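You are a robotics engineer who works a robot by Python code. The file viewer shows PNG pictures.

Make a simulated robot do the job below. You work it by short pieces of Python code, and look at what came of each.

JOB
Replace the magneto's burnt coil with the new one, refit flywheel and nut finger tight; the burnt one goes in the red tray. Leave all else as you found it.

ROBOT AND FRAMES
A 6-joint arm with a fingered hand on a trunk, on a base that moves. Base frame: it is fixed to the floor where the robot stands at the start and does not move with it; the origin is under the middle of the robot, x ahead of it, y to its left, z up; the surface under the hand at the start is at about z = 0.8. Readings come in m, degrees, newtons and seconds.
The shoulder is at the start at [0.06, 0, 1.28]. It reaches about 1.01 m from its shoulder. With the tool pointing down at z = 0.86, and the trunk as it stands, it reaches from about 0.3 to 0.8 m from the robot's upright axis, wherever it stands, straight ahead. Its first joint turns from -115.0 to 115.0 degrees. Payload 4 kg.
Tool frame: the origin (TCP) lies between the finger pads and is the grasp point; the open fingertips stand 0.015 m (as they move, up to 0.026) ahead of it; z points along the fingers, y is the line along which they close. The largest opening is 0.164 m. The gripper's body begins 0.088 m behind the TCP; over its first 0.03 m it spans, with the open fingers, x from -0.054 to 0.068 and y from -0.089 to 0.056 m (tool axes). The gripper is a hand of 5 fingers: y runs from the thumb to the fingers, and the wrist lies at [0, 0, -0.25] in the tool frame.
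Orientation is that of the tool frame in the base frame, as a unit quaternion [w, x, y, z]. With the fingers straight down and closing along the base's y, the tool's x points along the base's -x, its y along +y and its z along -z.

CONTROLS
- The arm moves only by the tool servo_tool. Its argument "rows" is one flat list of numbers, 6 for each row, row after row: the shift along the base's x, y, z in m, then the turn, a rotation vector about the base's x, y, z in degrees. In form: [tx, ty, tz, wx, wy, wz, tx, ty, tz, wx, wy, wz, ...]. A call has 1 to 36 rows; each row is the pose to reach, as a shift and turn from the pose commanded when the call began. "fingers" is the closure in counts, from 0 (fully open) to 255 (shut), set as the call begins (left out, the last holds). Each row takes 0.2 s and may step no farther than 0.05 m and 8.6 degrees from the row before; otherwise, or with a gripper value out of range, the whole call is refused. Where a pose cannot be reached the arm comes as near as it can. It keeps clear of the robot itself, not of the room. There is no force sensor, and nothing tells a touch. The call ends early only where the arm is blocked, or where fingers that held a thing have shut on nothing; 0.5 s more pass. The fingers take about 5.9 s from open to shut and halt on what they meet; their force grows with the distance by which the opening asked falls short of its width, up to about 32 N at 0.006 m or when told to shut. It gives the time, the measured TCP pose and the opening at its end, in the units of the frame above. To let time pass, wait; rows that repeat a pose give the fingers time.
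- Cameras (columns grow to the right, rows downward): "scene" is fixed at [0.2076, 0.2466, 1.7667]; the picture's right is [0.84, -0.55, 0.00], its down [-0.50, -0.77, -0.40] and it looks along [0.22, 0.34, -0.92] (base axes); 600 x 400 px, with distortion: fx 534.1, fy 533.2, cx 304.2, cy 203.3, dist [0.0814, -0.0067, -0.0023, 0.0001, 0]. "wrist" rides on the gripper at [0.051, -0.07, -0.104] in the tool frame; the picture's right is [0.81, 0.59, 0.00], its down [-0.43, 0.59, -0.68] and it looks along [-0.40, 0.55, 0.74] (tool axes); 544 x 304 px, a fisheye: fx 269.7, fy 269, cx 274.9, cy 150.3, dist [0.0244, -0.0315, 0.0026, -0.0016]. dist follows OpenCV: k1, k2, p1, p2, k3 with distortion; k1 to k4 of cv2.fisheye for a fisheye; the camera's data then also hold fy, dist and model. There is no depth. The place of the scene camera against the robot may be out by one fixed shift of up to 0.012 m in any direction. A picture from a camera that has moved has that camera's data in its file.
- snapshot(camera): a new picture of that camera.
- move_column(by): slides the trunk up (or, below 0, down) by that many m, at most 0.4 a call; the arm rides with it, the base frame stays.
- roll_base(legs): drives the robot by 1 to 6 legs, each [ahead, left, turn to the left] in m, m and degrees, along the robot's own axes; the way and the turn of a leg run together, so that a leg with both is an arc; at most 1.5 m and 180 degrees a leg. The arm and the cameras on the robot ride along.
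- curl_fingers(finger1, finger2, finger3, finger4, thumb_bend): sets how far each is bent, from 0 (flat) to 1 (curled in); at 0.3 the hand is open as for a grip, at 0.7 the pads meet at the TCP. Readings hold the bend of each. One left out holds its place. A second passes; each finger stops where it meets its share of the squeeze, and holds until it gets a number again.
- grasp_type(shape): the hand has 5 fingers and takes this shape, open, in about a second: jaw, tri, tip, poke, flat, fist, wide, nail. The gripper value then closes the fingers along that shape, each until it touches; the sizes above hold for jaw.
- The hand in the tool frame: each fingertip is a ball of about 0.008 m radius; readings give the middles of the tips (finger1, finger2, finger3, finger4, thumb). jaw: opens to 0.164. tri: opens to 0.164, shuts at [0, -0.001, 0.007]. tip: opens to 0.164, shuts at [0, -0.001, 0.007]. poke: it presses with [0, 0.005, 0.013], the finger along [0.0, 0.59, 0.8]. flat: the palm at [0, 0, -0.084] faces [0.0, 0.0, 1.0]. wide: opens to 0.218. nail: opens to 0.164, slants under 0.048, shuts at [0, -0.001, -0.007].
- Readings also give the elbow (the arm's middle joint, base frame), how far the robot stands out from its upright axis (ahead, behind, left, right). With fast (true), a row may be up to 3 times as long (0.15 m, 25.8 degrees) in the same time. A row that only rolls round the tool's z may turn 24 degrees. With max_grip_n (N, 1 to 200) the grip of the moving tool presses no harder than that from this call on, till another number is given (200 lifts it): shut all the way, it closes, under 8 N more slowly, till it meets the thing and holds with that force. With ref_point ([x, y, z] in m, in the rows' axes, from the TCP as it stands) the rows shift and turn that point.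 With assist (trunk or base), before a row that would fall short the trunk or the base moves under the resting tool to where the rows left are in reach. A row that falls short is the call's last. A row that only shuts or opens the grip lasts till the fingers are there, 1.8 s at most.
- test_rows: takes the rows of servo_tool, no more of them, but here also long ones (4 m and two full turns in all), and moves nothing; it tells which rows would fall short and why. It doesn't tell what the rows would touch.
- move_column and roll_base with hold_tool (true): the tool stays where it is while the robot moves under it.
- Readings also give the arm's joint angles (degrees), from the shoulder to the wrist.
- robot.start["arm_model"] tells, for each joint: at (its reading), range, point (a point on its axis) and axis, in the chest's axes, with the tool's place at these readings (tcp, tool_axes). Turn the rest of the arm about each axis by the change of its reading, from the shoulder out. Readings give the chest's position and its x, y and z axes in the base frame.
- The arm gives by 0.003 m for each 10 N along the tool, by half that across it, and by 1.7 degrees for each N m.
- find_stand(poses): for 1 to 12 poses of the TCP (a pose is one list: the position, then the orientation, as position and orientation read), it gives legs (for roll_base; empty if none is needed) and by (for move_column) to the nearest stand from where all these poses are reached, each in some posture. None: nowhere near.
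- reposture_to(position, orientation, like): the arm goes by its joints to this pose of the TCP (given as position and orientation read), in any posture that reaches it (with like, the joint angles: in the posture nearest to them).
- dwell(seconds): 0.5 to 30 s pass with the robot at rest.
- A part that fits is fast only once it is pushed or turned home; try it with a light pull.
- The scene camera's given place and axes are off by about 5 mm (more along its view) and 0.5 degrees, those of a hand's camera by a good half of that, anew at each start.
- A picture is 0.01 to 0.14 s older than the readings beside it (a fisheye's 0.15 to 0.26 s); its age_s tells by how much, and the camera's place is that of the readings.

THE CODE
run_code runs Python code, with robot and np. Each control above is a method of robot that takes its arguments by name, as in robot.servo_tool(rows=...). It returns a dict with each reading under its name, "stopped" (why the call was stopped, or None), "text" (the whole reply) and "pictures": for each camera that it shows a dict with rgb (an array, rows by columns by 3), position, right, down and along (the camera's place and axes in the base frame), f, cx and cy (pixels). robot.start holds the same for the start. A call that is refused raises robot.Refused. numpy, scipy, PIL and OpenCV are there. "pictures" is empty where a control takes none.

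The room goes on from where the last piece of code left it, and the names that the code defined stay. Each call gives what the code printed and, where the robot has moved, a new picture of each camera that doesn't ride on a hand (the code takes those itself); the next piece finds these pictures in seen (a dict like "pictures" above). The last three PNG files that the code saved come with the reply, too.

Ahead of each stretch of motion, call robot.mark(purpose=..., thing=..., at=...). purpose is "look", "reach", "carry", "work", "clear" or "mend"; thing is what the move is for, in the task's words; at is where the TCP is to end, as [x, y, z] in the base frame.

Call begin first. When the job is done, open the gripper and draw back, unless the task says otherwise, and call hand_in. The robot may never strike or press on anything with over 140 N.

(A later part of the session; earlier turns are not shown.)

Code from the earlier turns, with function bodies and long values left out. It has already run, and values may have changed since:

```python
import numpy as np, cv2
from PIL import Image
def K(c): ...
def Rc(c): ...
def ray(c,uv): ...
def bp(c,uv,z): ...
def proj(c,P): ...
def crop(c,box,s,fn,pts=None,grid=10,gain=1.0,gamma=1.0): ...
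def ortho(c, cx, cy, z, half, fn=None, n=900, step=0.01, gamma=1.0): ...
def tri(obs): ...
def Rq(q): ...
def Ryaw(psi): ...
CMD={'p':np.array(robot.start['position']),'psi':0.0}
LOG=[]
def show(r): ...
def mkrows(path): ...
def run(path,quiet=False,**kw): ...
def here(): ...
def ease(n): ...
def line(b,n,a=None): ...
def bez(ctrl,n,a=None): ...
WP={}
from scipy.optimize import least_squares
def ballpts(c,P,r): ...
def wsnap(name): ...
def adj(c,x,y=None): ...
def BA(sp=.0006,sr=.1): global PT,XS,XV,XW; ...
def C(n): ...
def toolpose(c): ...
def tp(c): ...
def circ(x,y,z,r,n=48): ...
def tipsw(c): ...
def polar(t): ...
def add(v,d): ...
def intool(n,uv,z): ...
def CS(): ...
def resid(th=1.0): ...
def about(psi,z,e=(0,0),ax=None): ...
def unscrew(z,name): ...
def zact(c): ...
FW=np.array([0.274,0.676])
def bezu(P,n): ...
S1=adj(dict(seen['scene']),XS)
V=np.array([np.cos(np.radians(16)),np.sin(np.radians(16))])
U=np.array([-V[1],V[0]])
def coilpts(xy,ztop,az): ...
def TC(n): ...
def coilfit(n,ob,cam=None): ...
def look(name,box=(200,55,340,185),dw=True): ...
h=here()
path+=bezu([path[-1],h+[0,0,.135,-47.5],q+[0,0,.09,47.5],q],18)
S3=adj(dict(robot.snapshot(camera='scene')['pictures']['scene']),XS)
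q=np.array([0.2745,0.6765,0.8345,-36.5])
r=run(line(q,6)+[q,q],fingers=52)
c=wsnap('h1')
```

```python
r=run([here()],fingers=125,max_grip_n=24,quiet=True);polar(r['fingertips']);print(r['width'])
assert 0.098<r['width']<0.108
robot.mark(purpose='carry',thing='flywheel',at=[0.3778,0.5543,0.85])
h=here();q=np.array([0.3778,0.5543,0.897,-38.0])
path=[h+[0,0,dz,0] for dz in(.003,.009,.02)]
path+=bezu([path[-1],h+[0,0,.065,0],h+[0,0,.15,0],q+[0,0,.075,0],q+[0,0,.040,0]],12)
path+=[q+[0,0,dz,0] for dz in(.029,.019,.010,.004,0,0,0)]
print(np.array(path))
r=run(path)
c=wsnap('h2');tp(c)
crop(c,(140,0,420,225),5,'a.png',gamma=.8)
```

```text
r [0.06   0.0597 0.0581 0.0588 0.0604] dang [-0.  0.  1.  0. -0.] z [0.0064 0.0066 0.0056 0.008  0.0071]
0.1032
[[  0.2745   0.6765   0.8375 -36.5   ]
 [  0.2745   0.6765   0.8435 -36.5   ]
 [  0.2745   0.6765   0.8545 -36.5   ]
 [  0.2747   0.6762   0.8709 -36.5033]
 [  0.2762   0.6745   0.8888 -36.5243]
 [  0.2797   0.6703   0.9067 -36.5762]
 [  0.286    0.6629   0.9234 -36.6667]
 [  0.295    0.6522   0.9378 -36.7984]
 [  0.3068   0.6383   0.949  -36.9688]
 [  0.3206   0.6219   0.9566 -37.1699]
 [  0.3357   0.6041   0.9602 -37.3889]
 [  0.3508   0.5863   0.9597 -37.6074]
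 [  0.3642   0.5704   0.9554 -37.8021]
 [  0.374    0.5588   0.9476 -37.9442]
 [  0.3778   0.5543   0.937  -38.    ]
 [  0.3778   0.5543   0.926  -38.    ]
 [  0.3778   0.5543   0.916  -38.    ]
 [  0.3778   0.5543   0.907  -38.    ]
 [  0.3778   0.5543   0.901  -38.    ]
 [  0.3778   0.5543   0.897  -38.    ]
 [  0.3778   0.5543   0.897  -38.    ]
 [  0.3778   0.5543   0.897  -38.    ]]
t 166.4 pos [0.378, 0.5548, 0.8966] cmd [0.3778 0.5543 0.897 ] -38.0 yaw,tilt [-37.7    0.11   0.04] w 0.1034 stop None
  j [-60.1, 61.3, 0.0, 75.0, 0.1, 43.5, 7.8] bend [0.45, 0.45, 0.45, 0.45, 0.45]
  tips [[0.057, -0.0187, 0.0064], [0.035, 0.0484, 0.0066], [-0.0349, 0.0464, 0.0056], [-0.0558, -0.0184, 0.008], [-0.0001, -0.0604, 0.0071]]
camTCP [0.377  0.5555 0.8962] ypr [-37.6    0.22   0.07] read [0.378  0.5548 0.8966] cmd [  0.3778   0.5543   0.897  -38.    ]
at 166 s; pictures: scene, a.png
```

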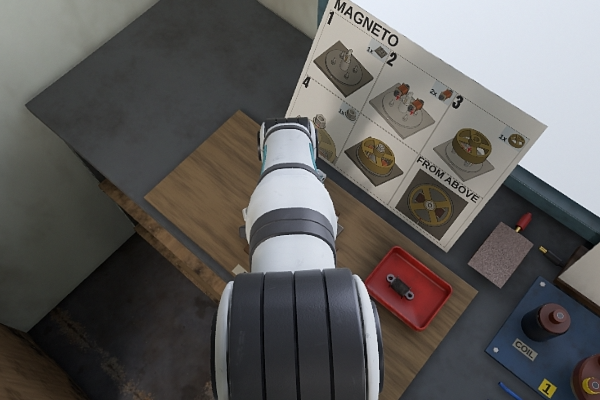

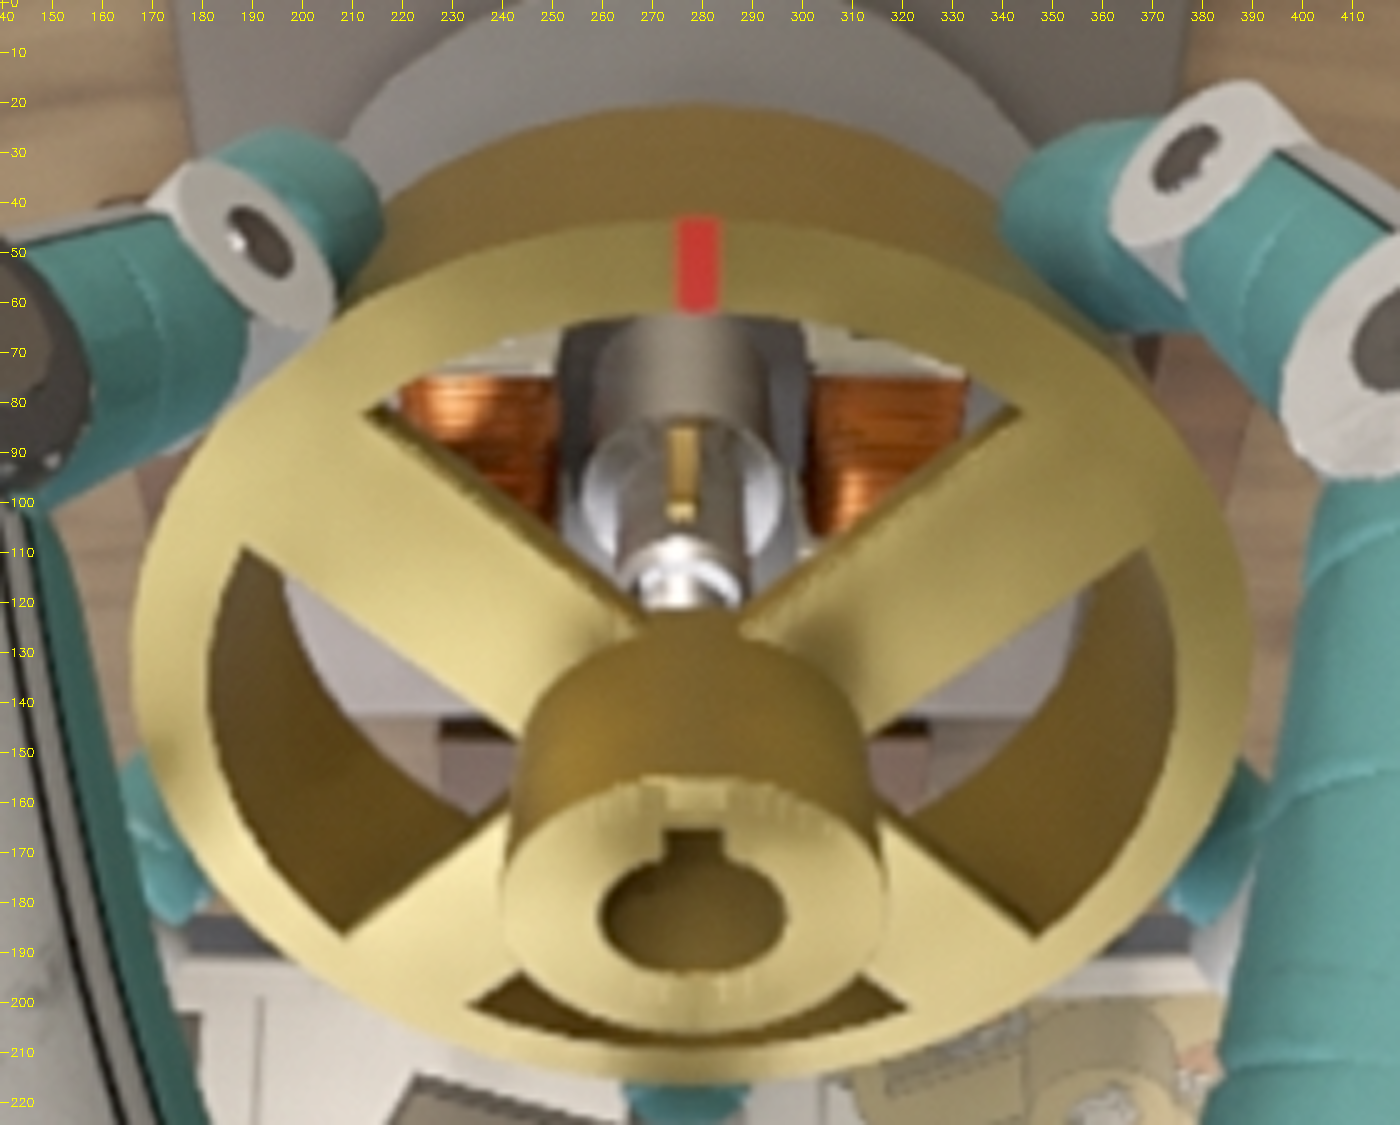

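```python
cc=TC('h2')
b=bp(cc,[(278.3,183.3)],-.0265);s=bp(cc,[(276,98.8)],.0424);print('bore',b,'boss',s)
print('f3 bore',bp(TC('f3'),[(280.3,183.5)],-.0265),'f3 stud',bp(TC('f3'),[(279.7,211)],-.0415))
w=bp(cc,[(212.3,82),(344.3,82),(188.3,109),(368.3,109),(208.3,187),(347,187.3),(233,201),(321.7,201)],-.0088);print(w.mean(0),np.linalg.norm(w[:,:2]-w[:,:2].mean(0),axis=1))
d=(w[1]-w[0])+(w[3]-w[2])+(w[5]-w[4]);print('wheel dir',np.degrees(np.arctan2(d[1],d[0])))
e=bp(cc,[(222,74.7),(333,75.2)],.051);d=e[1]-e[0];print('base dir',np.degrees(np.arctan2(d[1],d[0])))
e=bp(cc,[(212,143.2),(341,143.5)],.08);d=e[1]-e[0];print('base dir',np.degrees(np.arctan2(d[1],d[0])))
m=w.mean(0)
crop(WP['h2'],(230,60,330,210),8,'a.png',pts=proj(cc,np.vstack([circ(m[0],m[1],.0424,.0125),circ(m[0],m[1],.0224,.007),circ(m[0],m[1],-.0265,.008)])))
```

```text
bore [-0.0011  0.0006 -0.0265] boss [-0.0017 -0.0004  0.0424]
f3 bore [-0.0005  0.0012 -0.0265] f3 stud [-0.0005  0.0006 -0.0415]
[-0.0003 -0.0007 -0.0088] [0.0472 0.0472 0.047  0.0473 0.0471 0.0473 0.0472 0.047 ]
wheel dir 36.07377646067449
base dir 36.286779813002646
base dir 36.19940306429008
at 166 s; pictures: a.png
```

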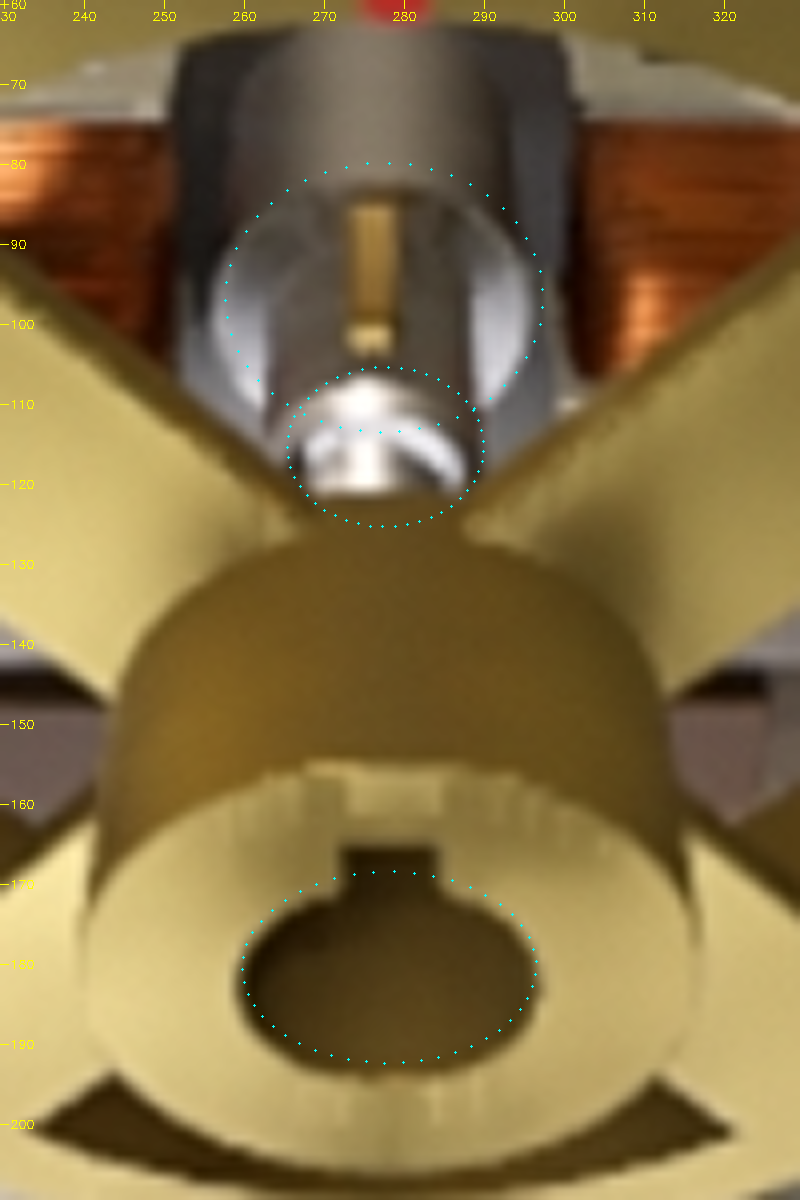

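```python
q=here()+np.r_[-U*.001+V*.0003,0,-.1]
path=[np.r_[q[:2],z,q[3]] for z in(.895,.891,.886,.881,.877,.874,.871,.868,.865,.862,.860)]
r=run(path)
c=wsnap('h3');tp(c)
lag=zact(c)-CMD['p'][2];print(lag)
if lag<.0025 and not r['stopped']:
    r=run([np.r_[q[:2],z,q[3]] for z in(.857,.854,.851,.8485,.8465,.846,.846)])
    c=wsnap('h4');tp(c)
crop(c,(140,0,420,225),5,'a.png',gamma=.8)
Image.fromarray(np.hstack([crop(x,(235,120,330,225),8,None) for x in(WP['f3'],c)])).save('b.png')
```

```text
t 168.9 pos [0.3776, 0.5546, 0.8603] cmd [0.3784 0.5534 0.86  ] -38.1 yaw,tilt [-38.17  -0.04   0.11] w 0.103 stop None
  j [-60.0, 65.7, 0.0, 72.7, 0.1, 41.4, 8.2] bend [0.45, 0.45, 0.45, 0.45, 0.45]
  tips [[0.057, -0.0187, 0.0064], [0.035, 0.0484, 0.0066], [-0.0345, 0.0481, 0.0058], [-0.0561, -0.0196, 0.0062], [-0.0001, -0.0604, 0.0071]]
camTCP [0.3778 0.5551 0.8603] ypr [-38.16   0.22   0.06] read [0.3776 0.5546 0.8603] cmd [  0.3784   0.5534   0.86   -38.1   ]
0.0003004419074367215
t 170.5 pos [0.3783, 0.5543, 0.8508] cmd [0.3784 0.5534 0.846 ] -38.1 yaw,tilt [-38.17  -0.04   0.11] w 0.1028 stop None
  j [-60.1, 67.0, 0.0, 71.7, 0.0, 41.1, 8.3] bend [0.45, 0.45, 0.45, 0.45, 0.45]
  tips [[0.057, -0.0187, 0.0064], [0.035, 0.0484, 0.0066], [-0.0345, 0.0481, 0.0058], [-0.0561, -0.0196, 0.0062], [-0.0001, -0.0604, 0.0071]]
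camTCP [0.3781 0.5548 0.8503] ypr [-38.17   0.14   0.1 ] read [0.3783 0.5543 0.8508] cmd [  0.3784   0.5534   0.846  -38.1   ]
at 171 s; pictures: scene, a.png, b.png
```

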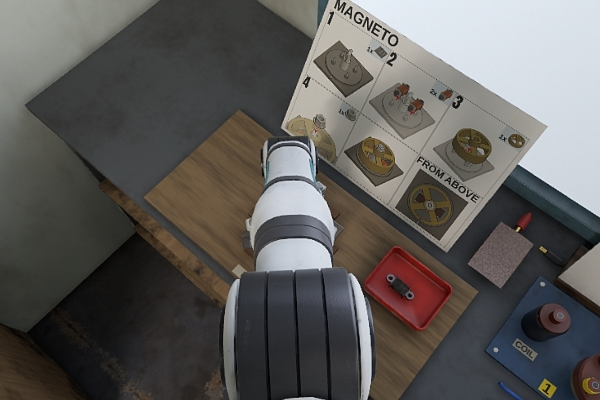

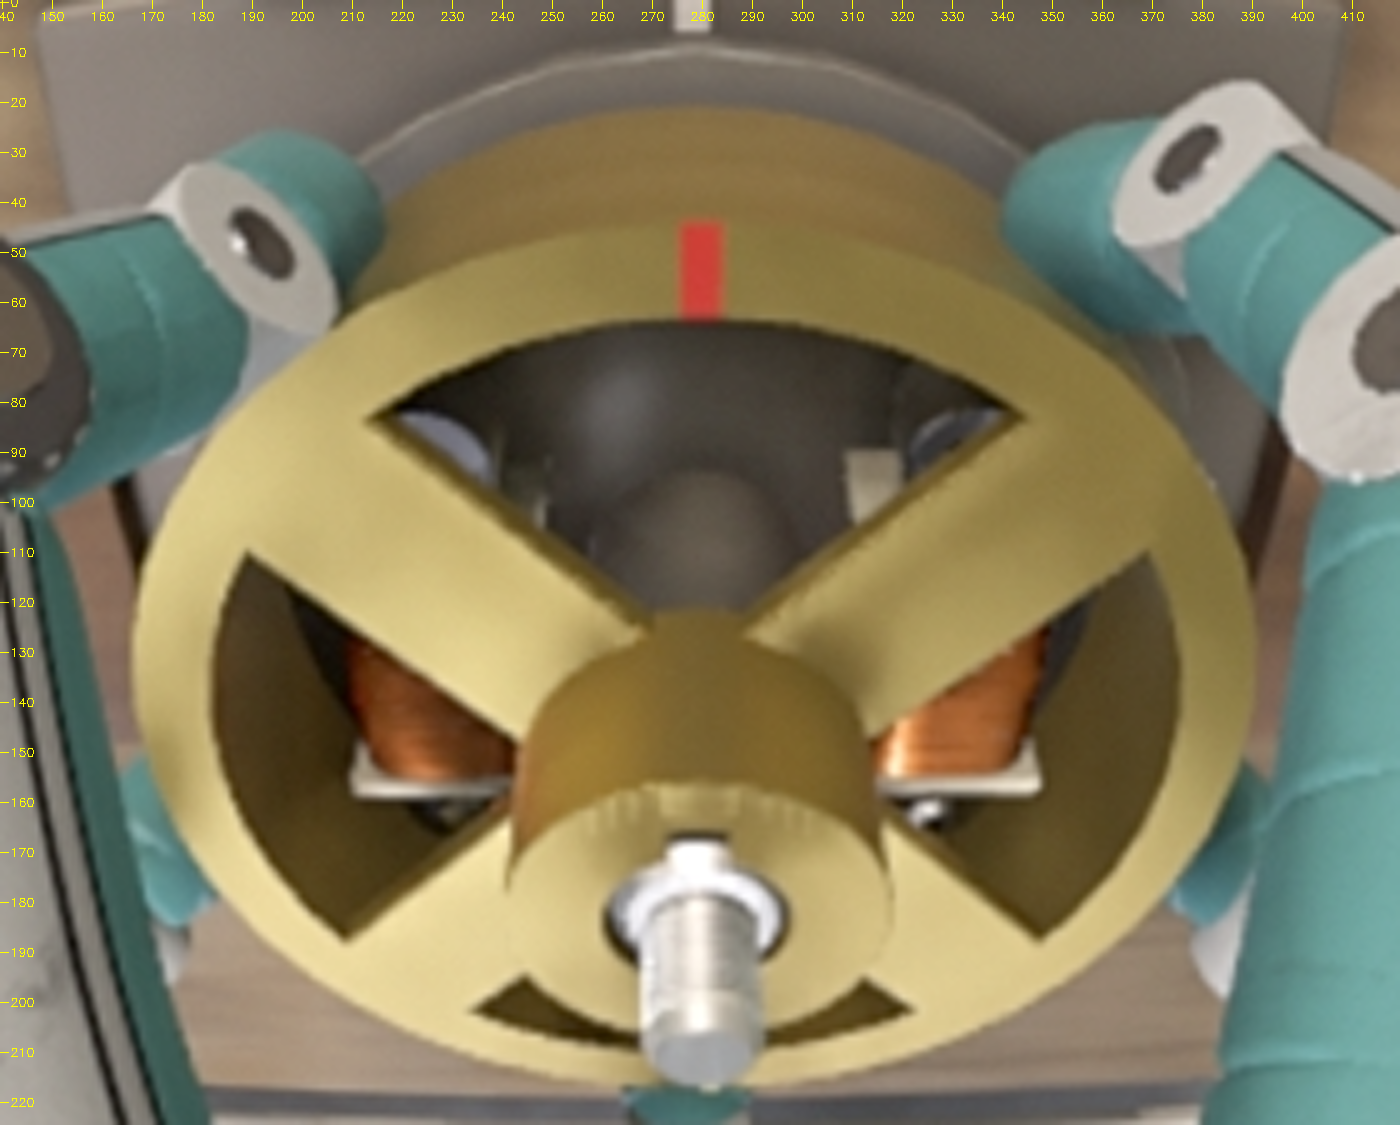

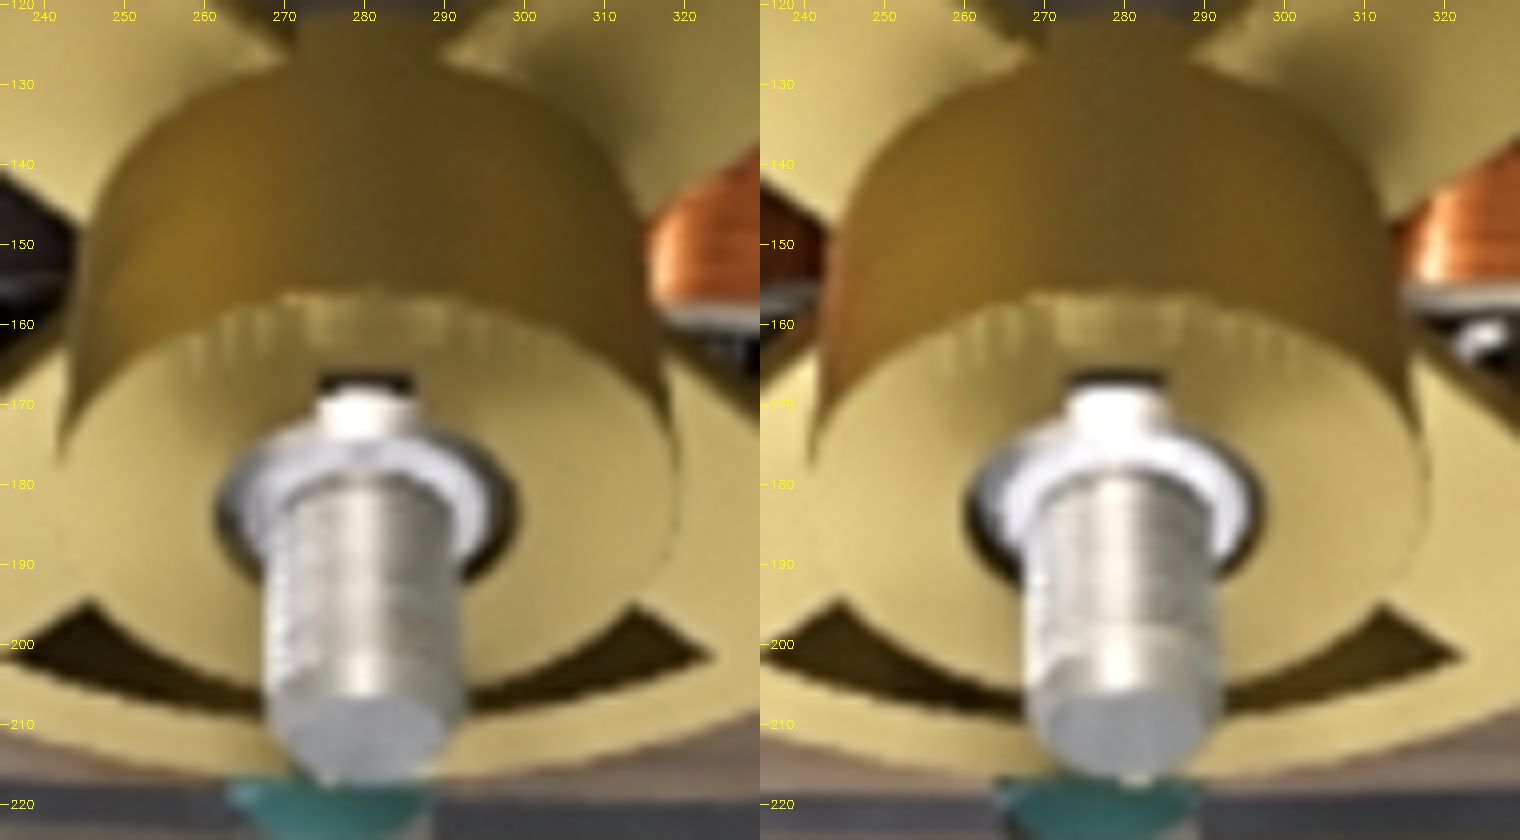

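```python
robot.mark(purpose='clear',thing='flywheel',at=[0.378,0.554,0.92])
q=here();q[2]=.8505
r=run([q]*4,fingers=55,quiet=True);polar(r['fingertips'])
h=here()
r=run([h+[0,0,dz,0] for dz in(.004,.013,.027,.043)],quiet=True)
robot.mark(purpose='reach',thing='nut',at=[0.355,0.42,0.829])
h=here();q=np.array([0.355,0.42,0.85,100])
path=bezu([h,h+[0,0,.09,30],(h+q)/2+[0,0,.07,0],q+[0,0,.07,-32],q],20)
path+=[np.r_[q[:2],z,q[3]] for z in(.841,.834,.830,.8285,.8285,.8285)]
print(np.array(path)[:8],np.abs(np.diff(np.array(path),axis=0)).max(0))
r=run(path,fingers=192)
c=look('m1',dw=False)
print(bp(TC('m1'),[(277,135)],.0055))
```

```text
r [0.0727 0.0728 0.0738 0.0712 0.071 ] dang [-1. -0.  0. -0.  0.] z [0.007  0.0068 0.0074 0.0076 0.0062]
[[  0.3782   0.5525   0.9096 -31.9697]
 [  0.3777   0.5497   0.9222 -25.6004]
 [  0.3769   0.5453   0.9317 -19.0234]
 [  0.3759   0.5395   0.9384 -12.2688]
 [  0.3747   0.5326   0.9427  -5.3656]
 [  0.3733   0.5246   0.945    1.6584]
 [  0.3718   0.5158   0.9454   8.7767]
 [  0.3701   0.5065   0.9442  15.964 ]] [0.0017 0.01   0.0133 7.254 ]
t 178.3 pos [0.3529, 0.4193, 0.8294] cmd [0.355  0.42   0.8285] 100.0 yaw,tilt [100.07   0.16  -0.01] w 0.0404 stop None
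  j [-54.9, 57.1, 0.0, 100.1, 0.4, 22.7, -135.4] bend [0.6, 0.6, 0.6, 0.6, 0.6]
  tips [[0.0268, -0.0097, 0.0071], [0.0168, 0.0228, 0.0066], [-0.0172, 0.0219, 0.0078], [-0.0273, -0.0087, 0.0063], [0.0002, -0.028, 0.0073]]
camTCP [0.3542 0.4201 0.8292] ypr [100.14   0.1   -0.2 ] read [0.3529 0.4193 0.8294] cmd [  0.355    0.42     0.8285 100.    ]
r [0.0285 0.0283 0.0278 0.0287 0.028 ] dang [-2. -0.  2. -0.  0.] z [0.0071 0.0066 0.0078 0.0063 0.0073]
[-0.0009 -0.0007  0.0055]
at 178 s; pictures: scene, a.png
```

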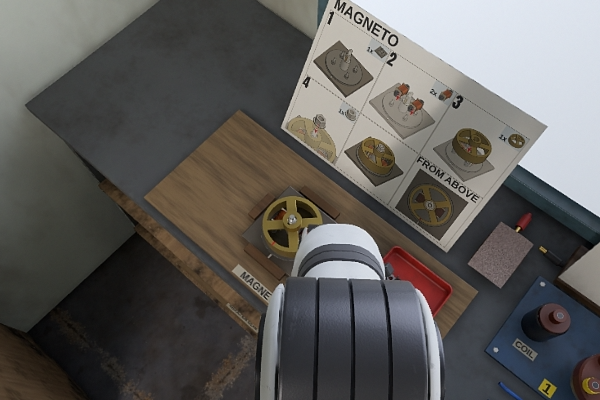

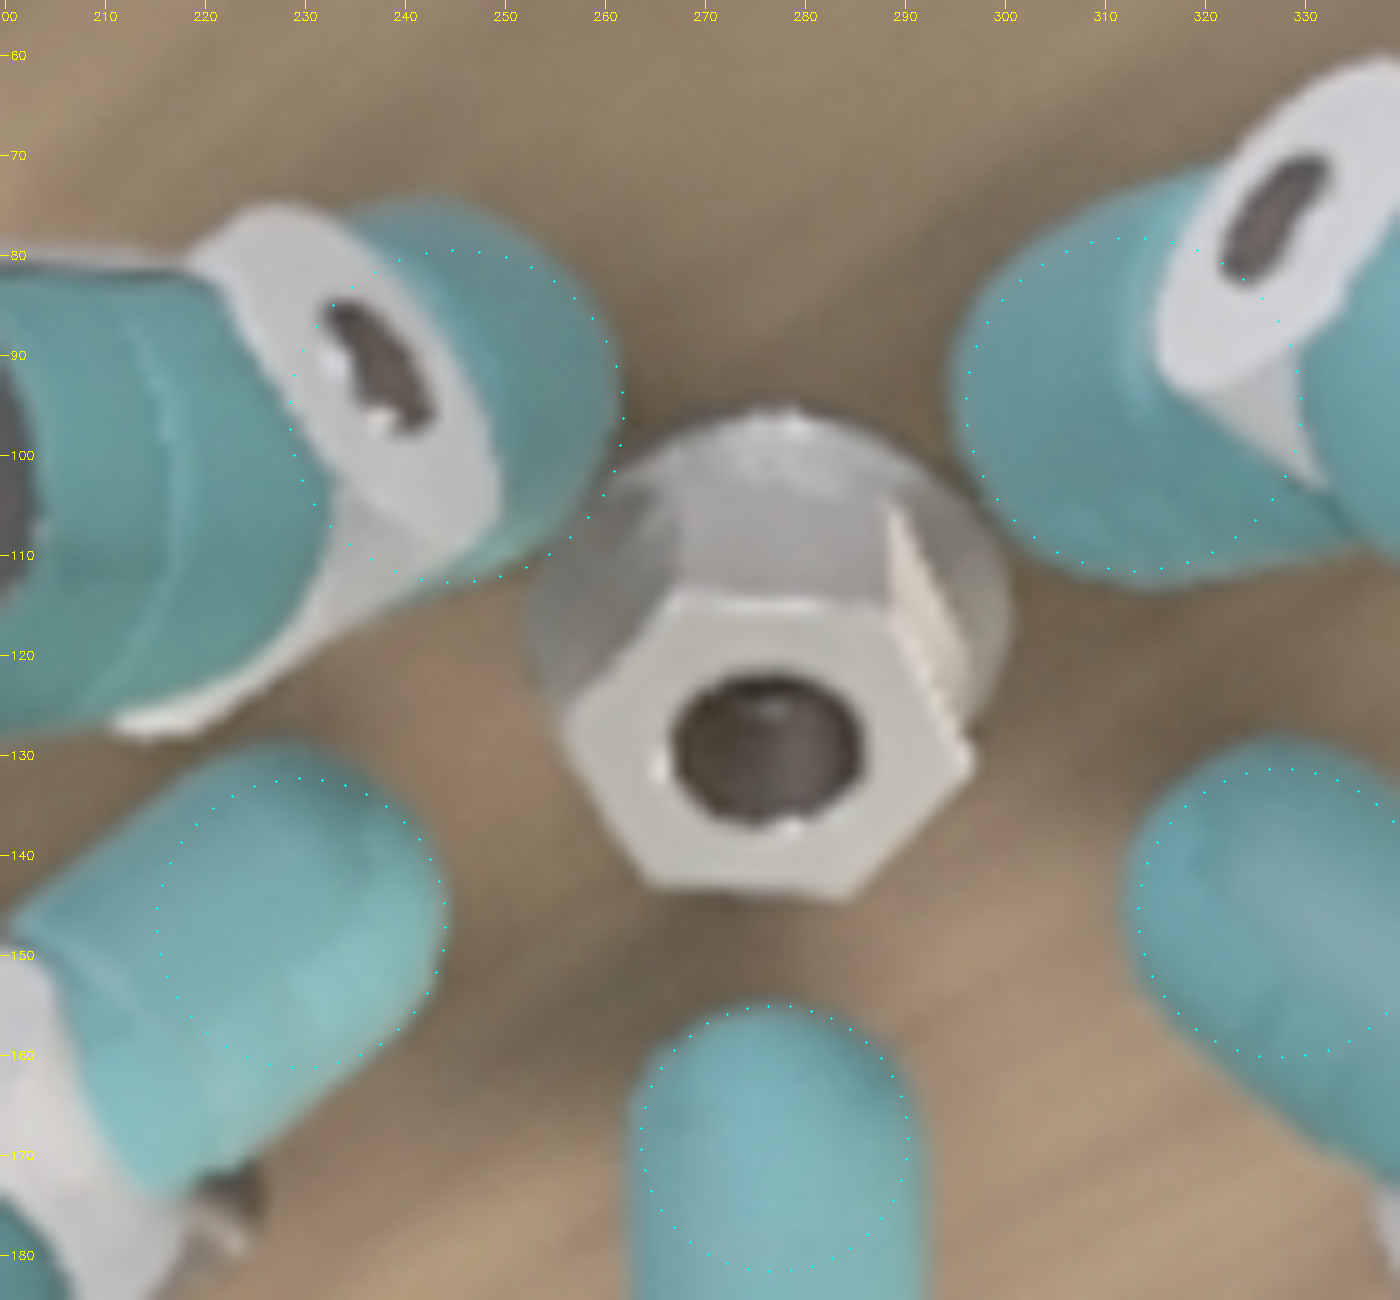

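```python
e=bp(TC('m1'),[(276.3,129.3)],.0055)-bp(TC('m1'),[(277,137)],.003);d=Ryaw(100).apply([e[0],e[1],0]);print(e,d)
q=here()+np.r_[d[:2]*.9,-.0003,0]
r=run([q,q],quiet=True)
r=run([q],fingers=240,max_grip_n=9)
c=look('m2',dw=False)
```

```text
[ 0.0015 -0.0027  0.0025] [ 0.0029 -0.001   0.    ]
t 180.1 pos [0.3569, 0.4203, 0.828] cmd [0.3576 0.4191 0.8282] 100.0 yaw,tilt [100.07   0.16  -0.01] w 0.019 stop None
  j [-54.6, 57.4, 0.0, 99.6, 0.4, 22.9, -135.7] bend [0.67, 0.67, 0.67, 0.67, 0.66]
  tips [[0.0152, -0.0052, 0.0055], [0.0082, 0.0122, 0.0062], [-0.0092, 0.013, 0.0061], [-0.0145, -0.0052, 0.0051], [-0.0002, -0.0155, 0.0055]]
camTCP [0.3573 0.4202 0.8277] ypr [100.05   0.01  -0.15] read [0.3569 0.4203 0.828 ] cmd [  0.3576   0.4191   0.8282 100.    ]
r [0.0161 0.0147 0.0159 0.0154 0.0155] dang [-1.  2. -1.  2. -1.] z [0.0055 0.0062 0.0061 0.0051 0.0055]
at 180 s; pictures: scene, a.png
```

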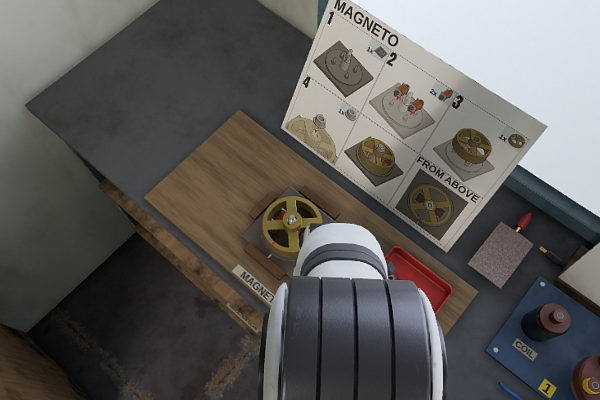

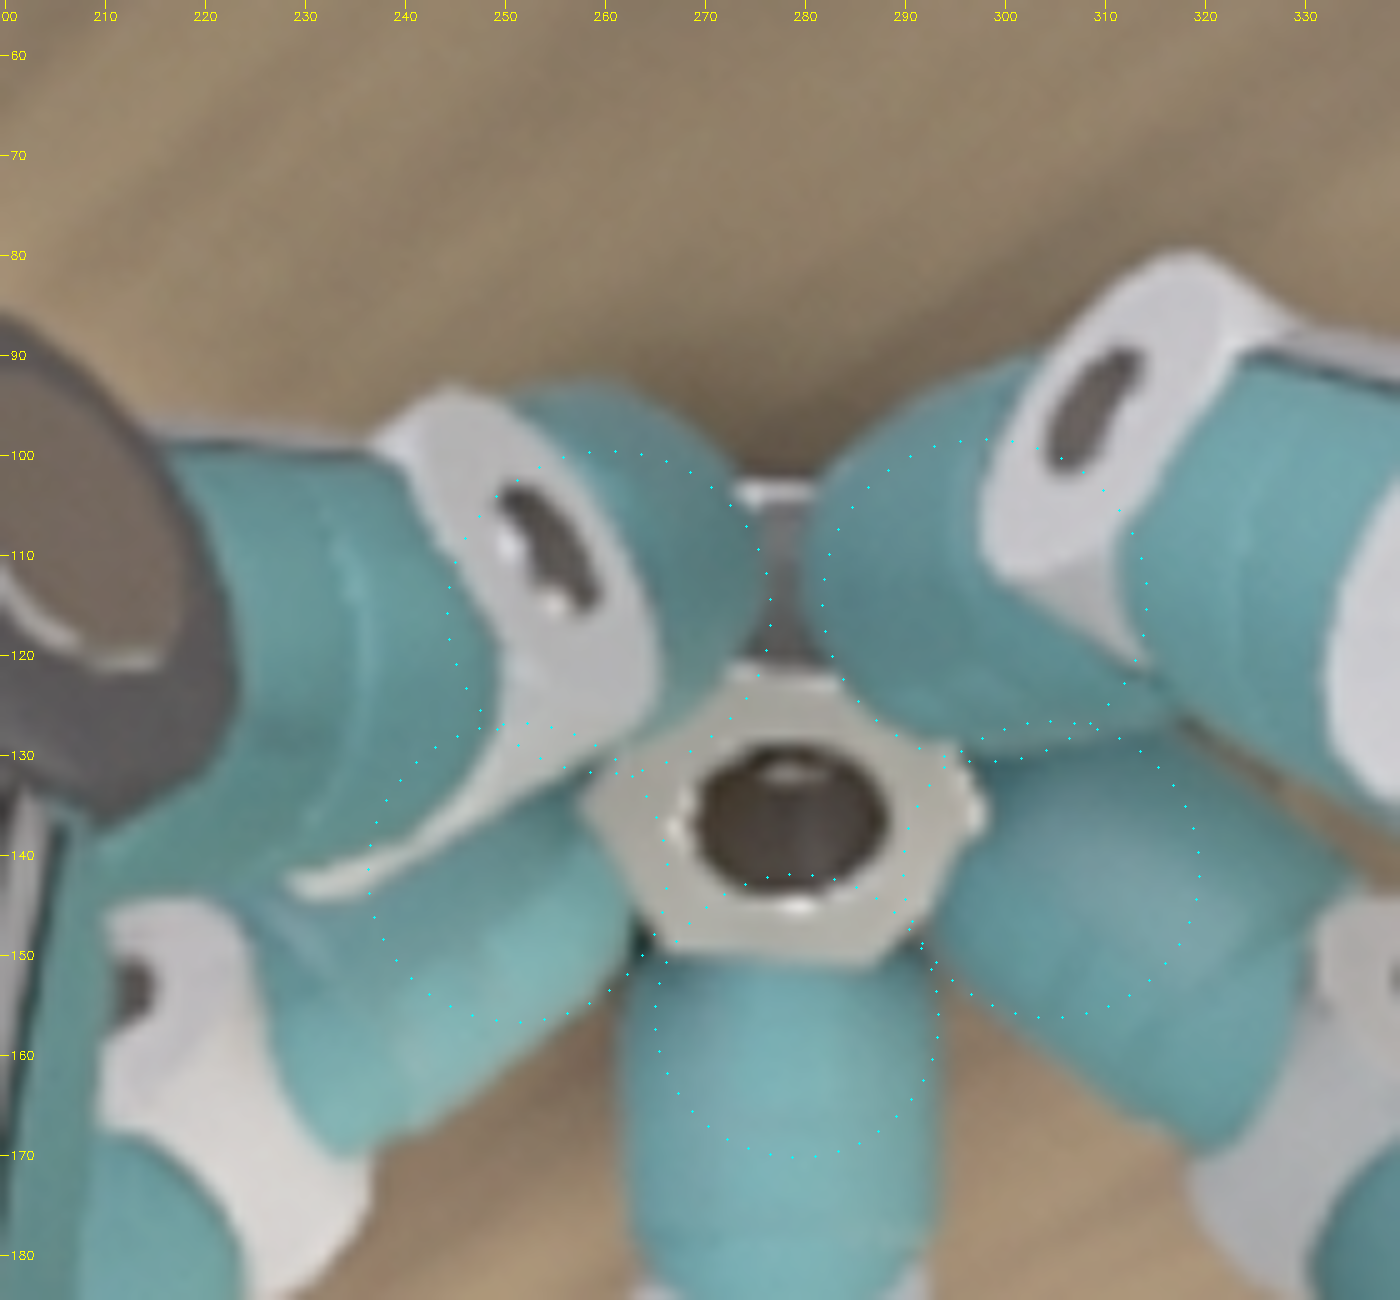

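```python
AX=np.array([0.3784,0.5545])
robot.mark(purpose='carry',thing='nut',at=[0.378,0.554,0.902])
h=here();q=about(139,0.9145)
path=[h+[0,0,dz,0] for dz in(.003,.010,.022)]
path+=bezu([path[-1],h+[0,0,.075,5],h+[0,0,.135,20],q+[0,0,.05,0],q+[0,0,.016,0]],12)
path+=[q+[0,0,dz,0] for dz in(.008,.003,0,0,0)]
print(np.array(path)[6:])
r=run(path)
c=look('m3',dw=False)
Image.fromarray(np.hstack([crop(WP[n],(180,0,375,175),5,None) for n in('n17','m3')])).save('b.png')
```

```text
[[  0.3599   0.434    0.9169 112.2346]
 [  0.3617   0.4459   0.9295 116.5015]
 [  0.364    0.4611   0.9394 120.9375]
 [  0.3667   0.4792   0.9463 125.351 ]
 [  0.3696   0.4989   0.9499 129.5309]
 [  0.3726   0.5185   0.9501 133.2461]
 [  0.3752   0.5359   0.9469 136.2461]
 [  0.3771   0.5487   0.9403 138.2608]
 [  0.3779   0.5537   0.9305 139.    ]
 [  0.3779   0.5537   0.9225 139.    ]
 [  0.3779   0.5537   0.9175 139.    ]
 [  0.3779   0.5537   0.9145 139.    ]
 [  0.3779   0.5537   0.9145 139.    ]
 [  0.3779   0.5537   0.9145 139.    ]]
t 184.1 pos [0.3776, 0.5541, 0.9138] cmd [0.3779 0.5537 0.9145] 139.0 yaw,tilt [138.89  -0.19   0.17] w 0.0191 stop None
  j [-60.2, 58.9, 0.0, 76.6, -0.2, 44.1, -168.5] bend [0.67, 0.67, 0.67, 0.67, 0.65]
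  tips [[0.0153, -0.0043, 0.0048], [0.0088, 0.0128, 0.0058], [-0.0092, 0.013, 0.0061], [-0.0145, -0.0052, 0.0051], [-0.0002, -0.0155, 0.0055]]
camTCP [0.3773 0.5526 0.9147] ypr [139.06  -0.4   -0.05] read [0.3776 0.5541 0.9138] cmd [  0.3779   0.5537   0.9145 139.    ]
r [0.0159 0.0155 0.0159 0.0154 0.0155] dang [ 2.  1. -1.  2. -1.] z [0.0048 0.0058 0.0061 0.0051 0.0055]
at 184 s; pictures: scene, a.png, b.png
```

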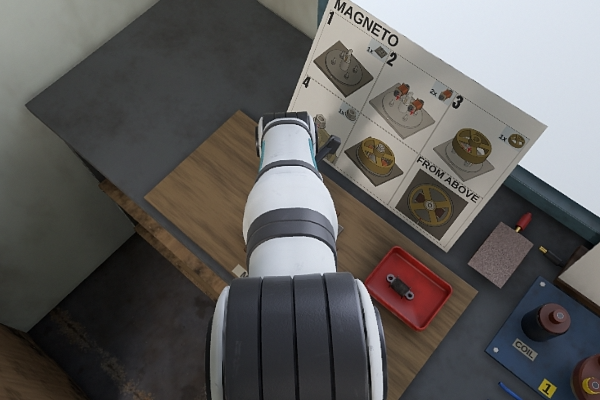

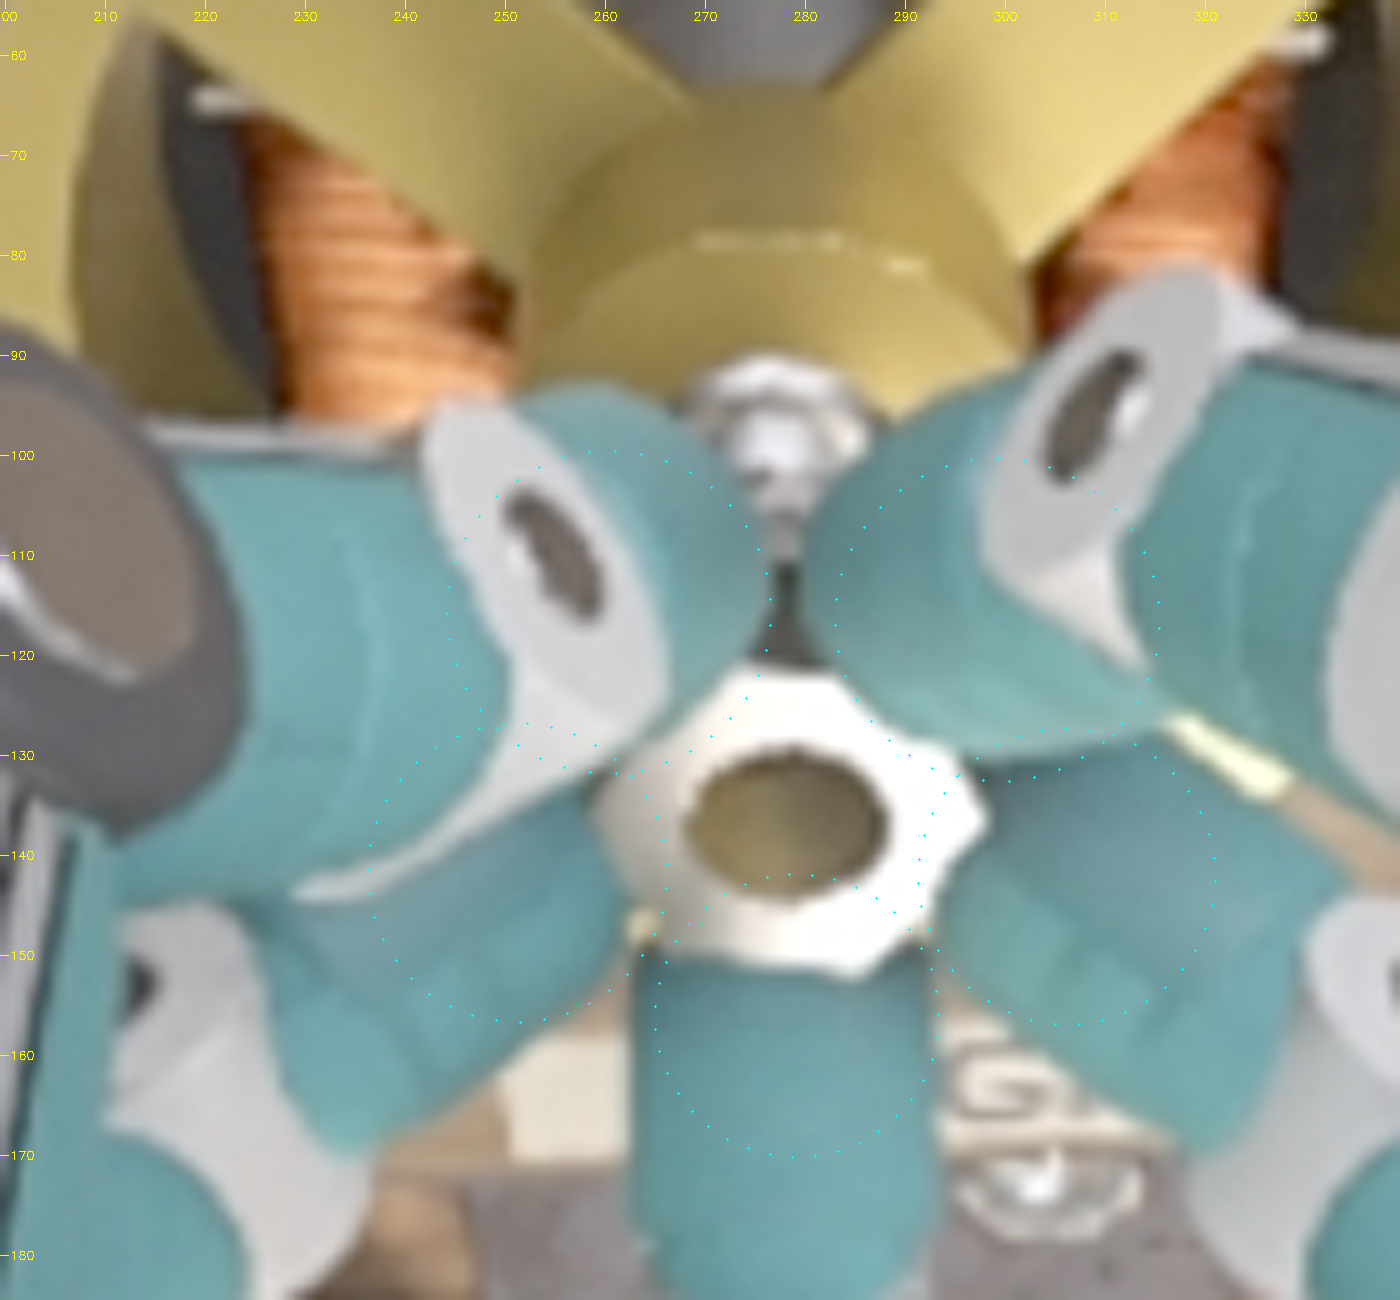

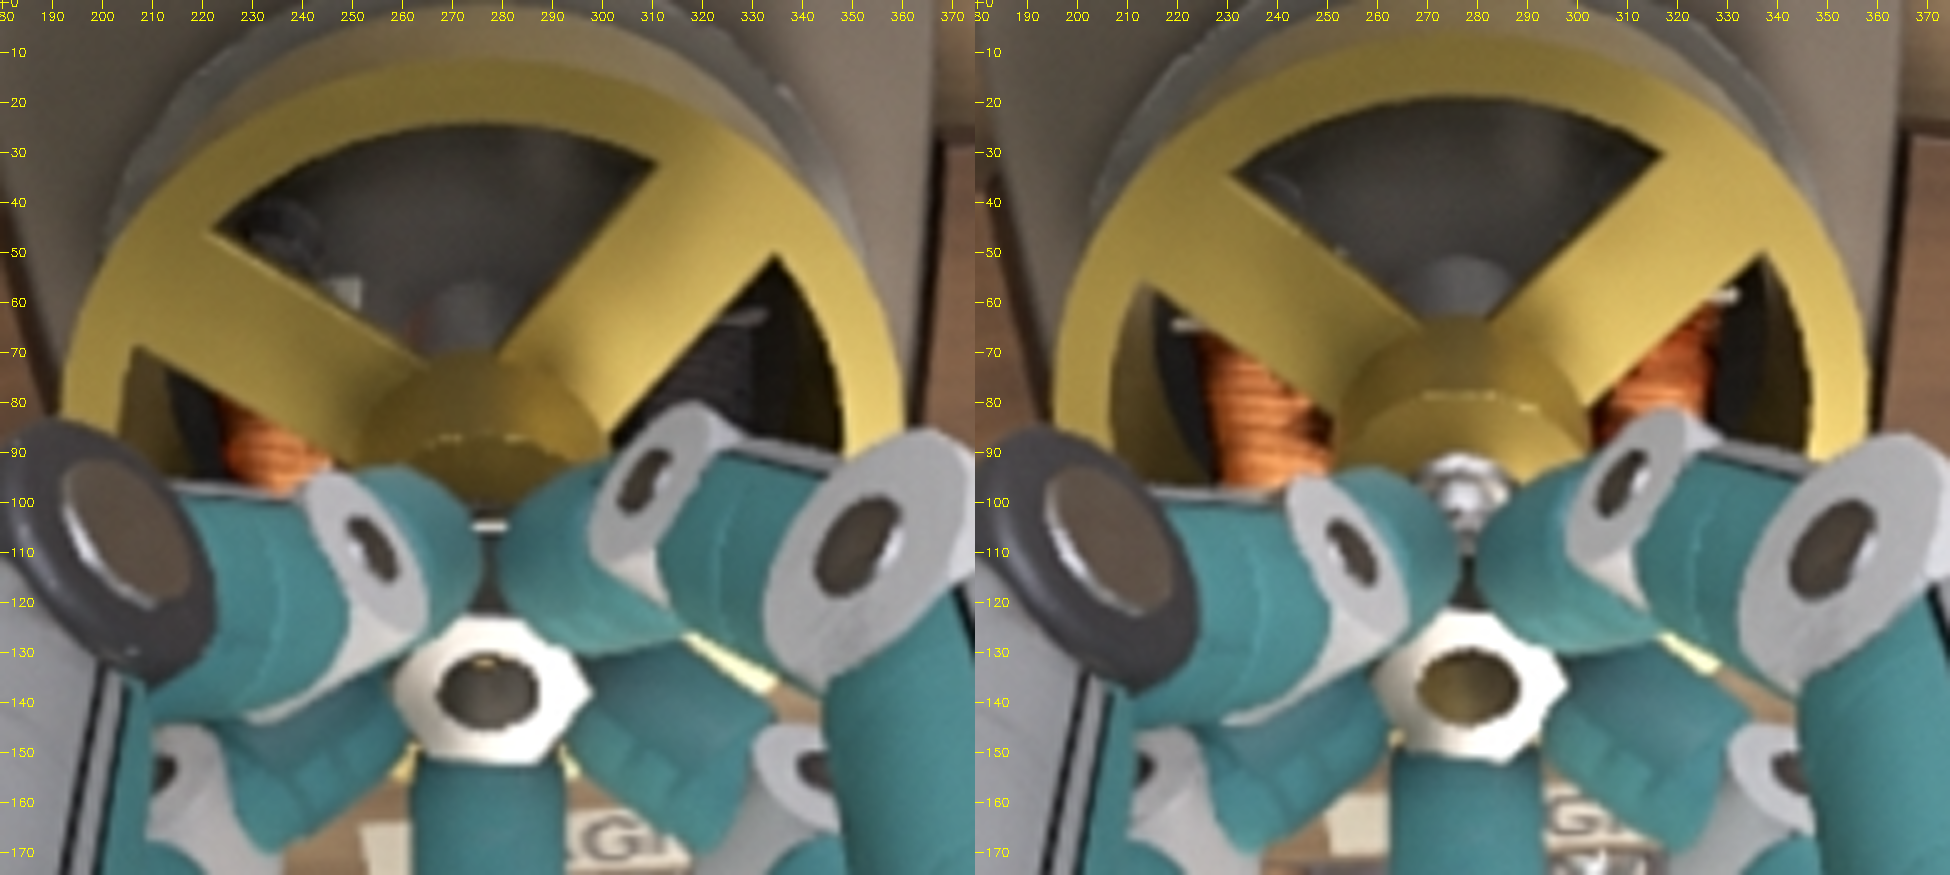

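```python
def wheelc(n,uv,z):
    w=bp(TC(n),uv,z)[:,:2]
    a=np.radians([-33.6,33.6,-56.4,56.4]);M=.0471*np.c_[np.sin(a),-np.cos(a)]
    s=least_squares(lambda x:((M@np.array([[np.cos(x[2]),np.sin(x[2])],[-np.sin(x[2]),np.cos(x[2])]])+x[:2])-w).ravel(),[0,0,.6]);return s.x[:2],np.abs(s.fun).max()
print('m3',wheelc('m3',[(230.3,34),(317.5,30),(213,55.5),(337,50)],zact(WP['m3'])-.8593),'nut',bp(TC('m3'),[(278.3,136.9)],.004))
print('n17',wheelc('n17',[(221.3,45.5),(312,32),(206.3,68.5),(335,50)],zact(WP['n17'])-.8593),'nut',bp(TC('n17'),[(277,137.9)],.003))
print('f1',wheelc('f1',[(231,37.3),(318.7,31),(214,58),(339,49.7)],zact(WP['f1'])-.8593),'stud',bp(TC('f1'),[(278.7,118)],zact(WP['f1'])-.892))
```

```text
m3 (array([-0.0005, -0.0013]), np.float64(0.0003695478350097259)) nut [-0.0003 -0.0002  0.004 ]
n17 (array([-0.0017, -0.0004]), np.float64(0.0005624810168632297)) nut [-0.0008 -0.0008  0.003 ]
f1 (array([0.0001, 0.0005]), np.float64(0.00042871939369471413)) stud [-0.0007  0.0009  0.0223]
at 184 s; pictures: none, as the robot has not moved
```

```python
AX=np.array([0.3784,0.5551])
r=run([about(139,z) for z in(.913,.911,.909,.9065,.904,.9015,.8995,.8995,.8995)])
c=look('m4',dw=False)
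Image.fromarray(np.hstack([crop(WP[n],(235,60,325,170),6,None) for n in('n16','m4')])).save('a.png')
```

```text
t 186.0 pos [0.3776, 0.5547, 0.9024] cmd [0.3779 0.5543 0.8995] 139.0 yaw,tilt [138.89   0.    -0.  ] w 0.0188 stop None
  j [-60.2, 60.9, 0.0, 75.0, -0.1, 43.9, -168.6] bend [0.67, 0.66, 0.66, 0.67, 0.66]
  tips [[0.0153, -0.0043, 0.0048], [0.0088, 0.0128, 0.0058], [-0.0099, 0.0121, 0.0061], [-0.0161, -0.0043, 0.0047], [-0.0004, -0.0151, 0.0057]]
camTCP [0.378  0.5544 0.9008] ypr [139.05  -0.36  -0.07] read [0.3776 0.5547 0.9024] cmd [  0.3779   0.5543   0.8995 139.    ]
r [0.0159 0.0155 0.0156 0.0167 0.0151] dang [ 2.  1.  3. -3. -2.] z [0.0048 0.0058 0.0061 0.0047 0.0057]
at 186 s; pictures: scene, a.png
```

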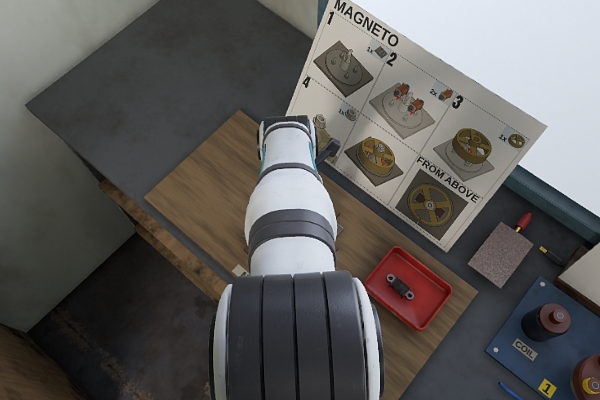

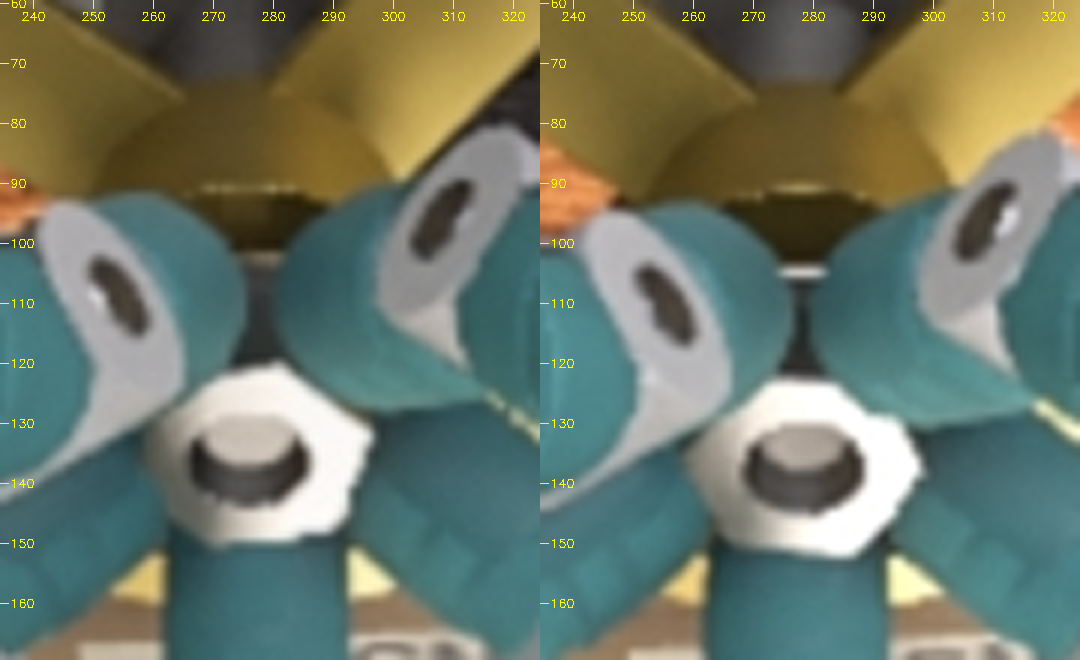

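```python
AX=np.array([0.3784,0.5548])
robot.mark(purpose='work',thing='nut',at=[0.378,0.554,0.899])
path=[about(139-338*s,.8995-.0014*s) for s in ease(19)]
r=run(path+[path[-1]],fast=True)
c=look('m5',dw=False)
Image.fromarray(np.hstack([crop(WP[n],(235,60,325,170),6,None) for n in('m4','m5','n16a')])).save('a.png')
```

```text
t 190.2 pos [0.3775, 0.5551, 0.9005] cmd [0.3779 0.554  0.8981] -199.0 yaw,tilt [161.11   0.34   0.06] w 0.0184 stop None
  j [-60.0, 61.0, 0.0, 74.9, 0.5, 44.0, 168.6] bend [0.67, 0.67, 0.66, 0.67, 0.66]
  tips [[0.0153, -0.0043, 0.0048], [0.0088, 0.0128, 0.0058], [-0.0099, 0.0121, 0.0061], [-0.0147, -0.0039, 0.0055], [-0.0004, -0.0151, 0.0057]]
camTCP [0.3781 0.5551 0.8994] ypr [161.19   0.07  -0.  ] read [0.3775 0.5551 0.9005] cmd [   0.3779    0.554     0.8981 -199.    ]
r [0.0159 0.0155 0.0156 0.0152 0.0151] dang [ 2.  1.  3. -3. -2.] z [0.0048 0.0058 0.0061 0.0055 0.0057]
at 190 s; pictures: scene, a.png
```

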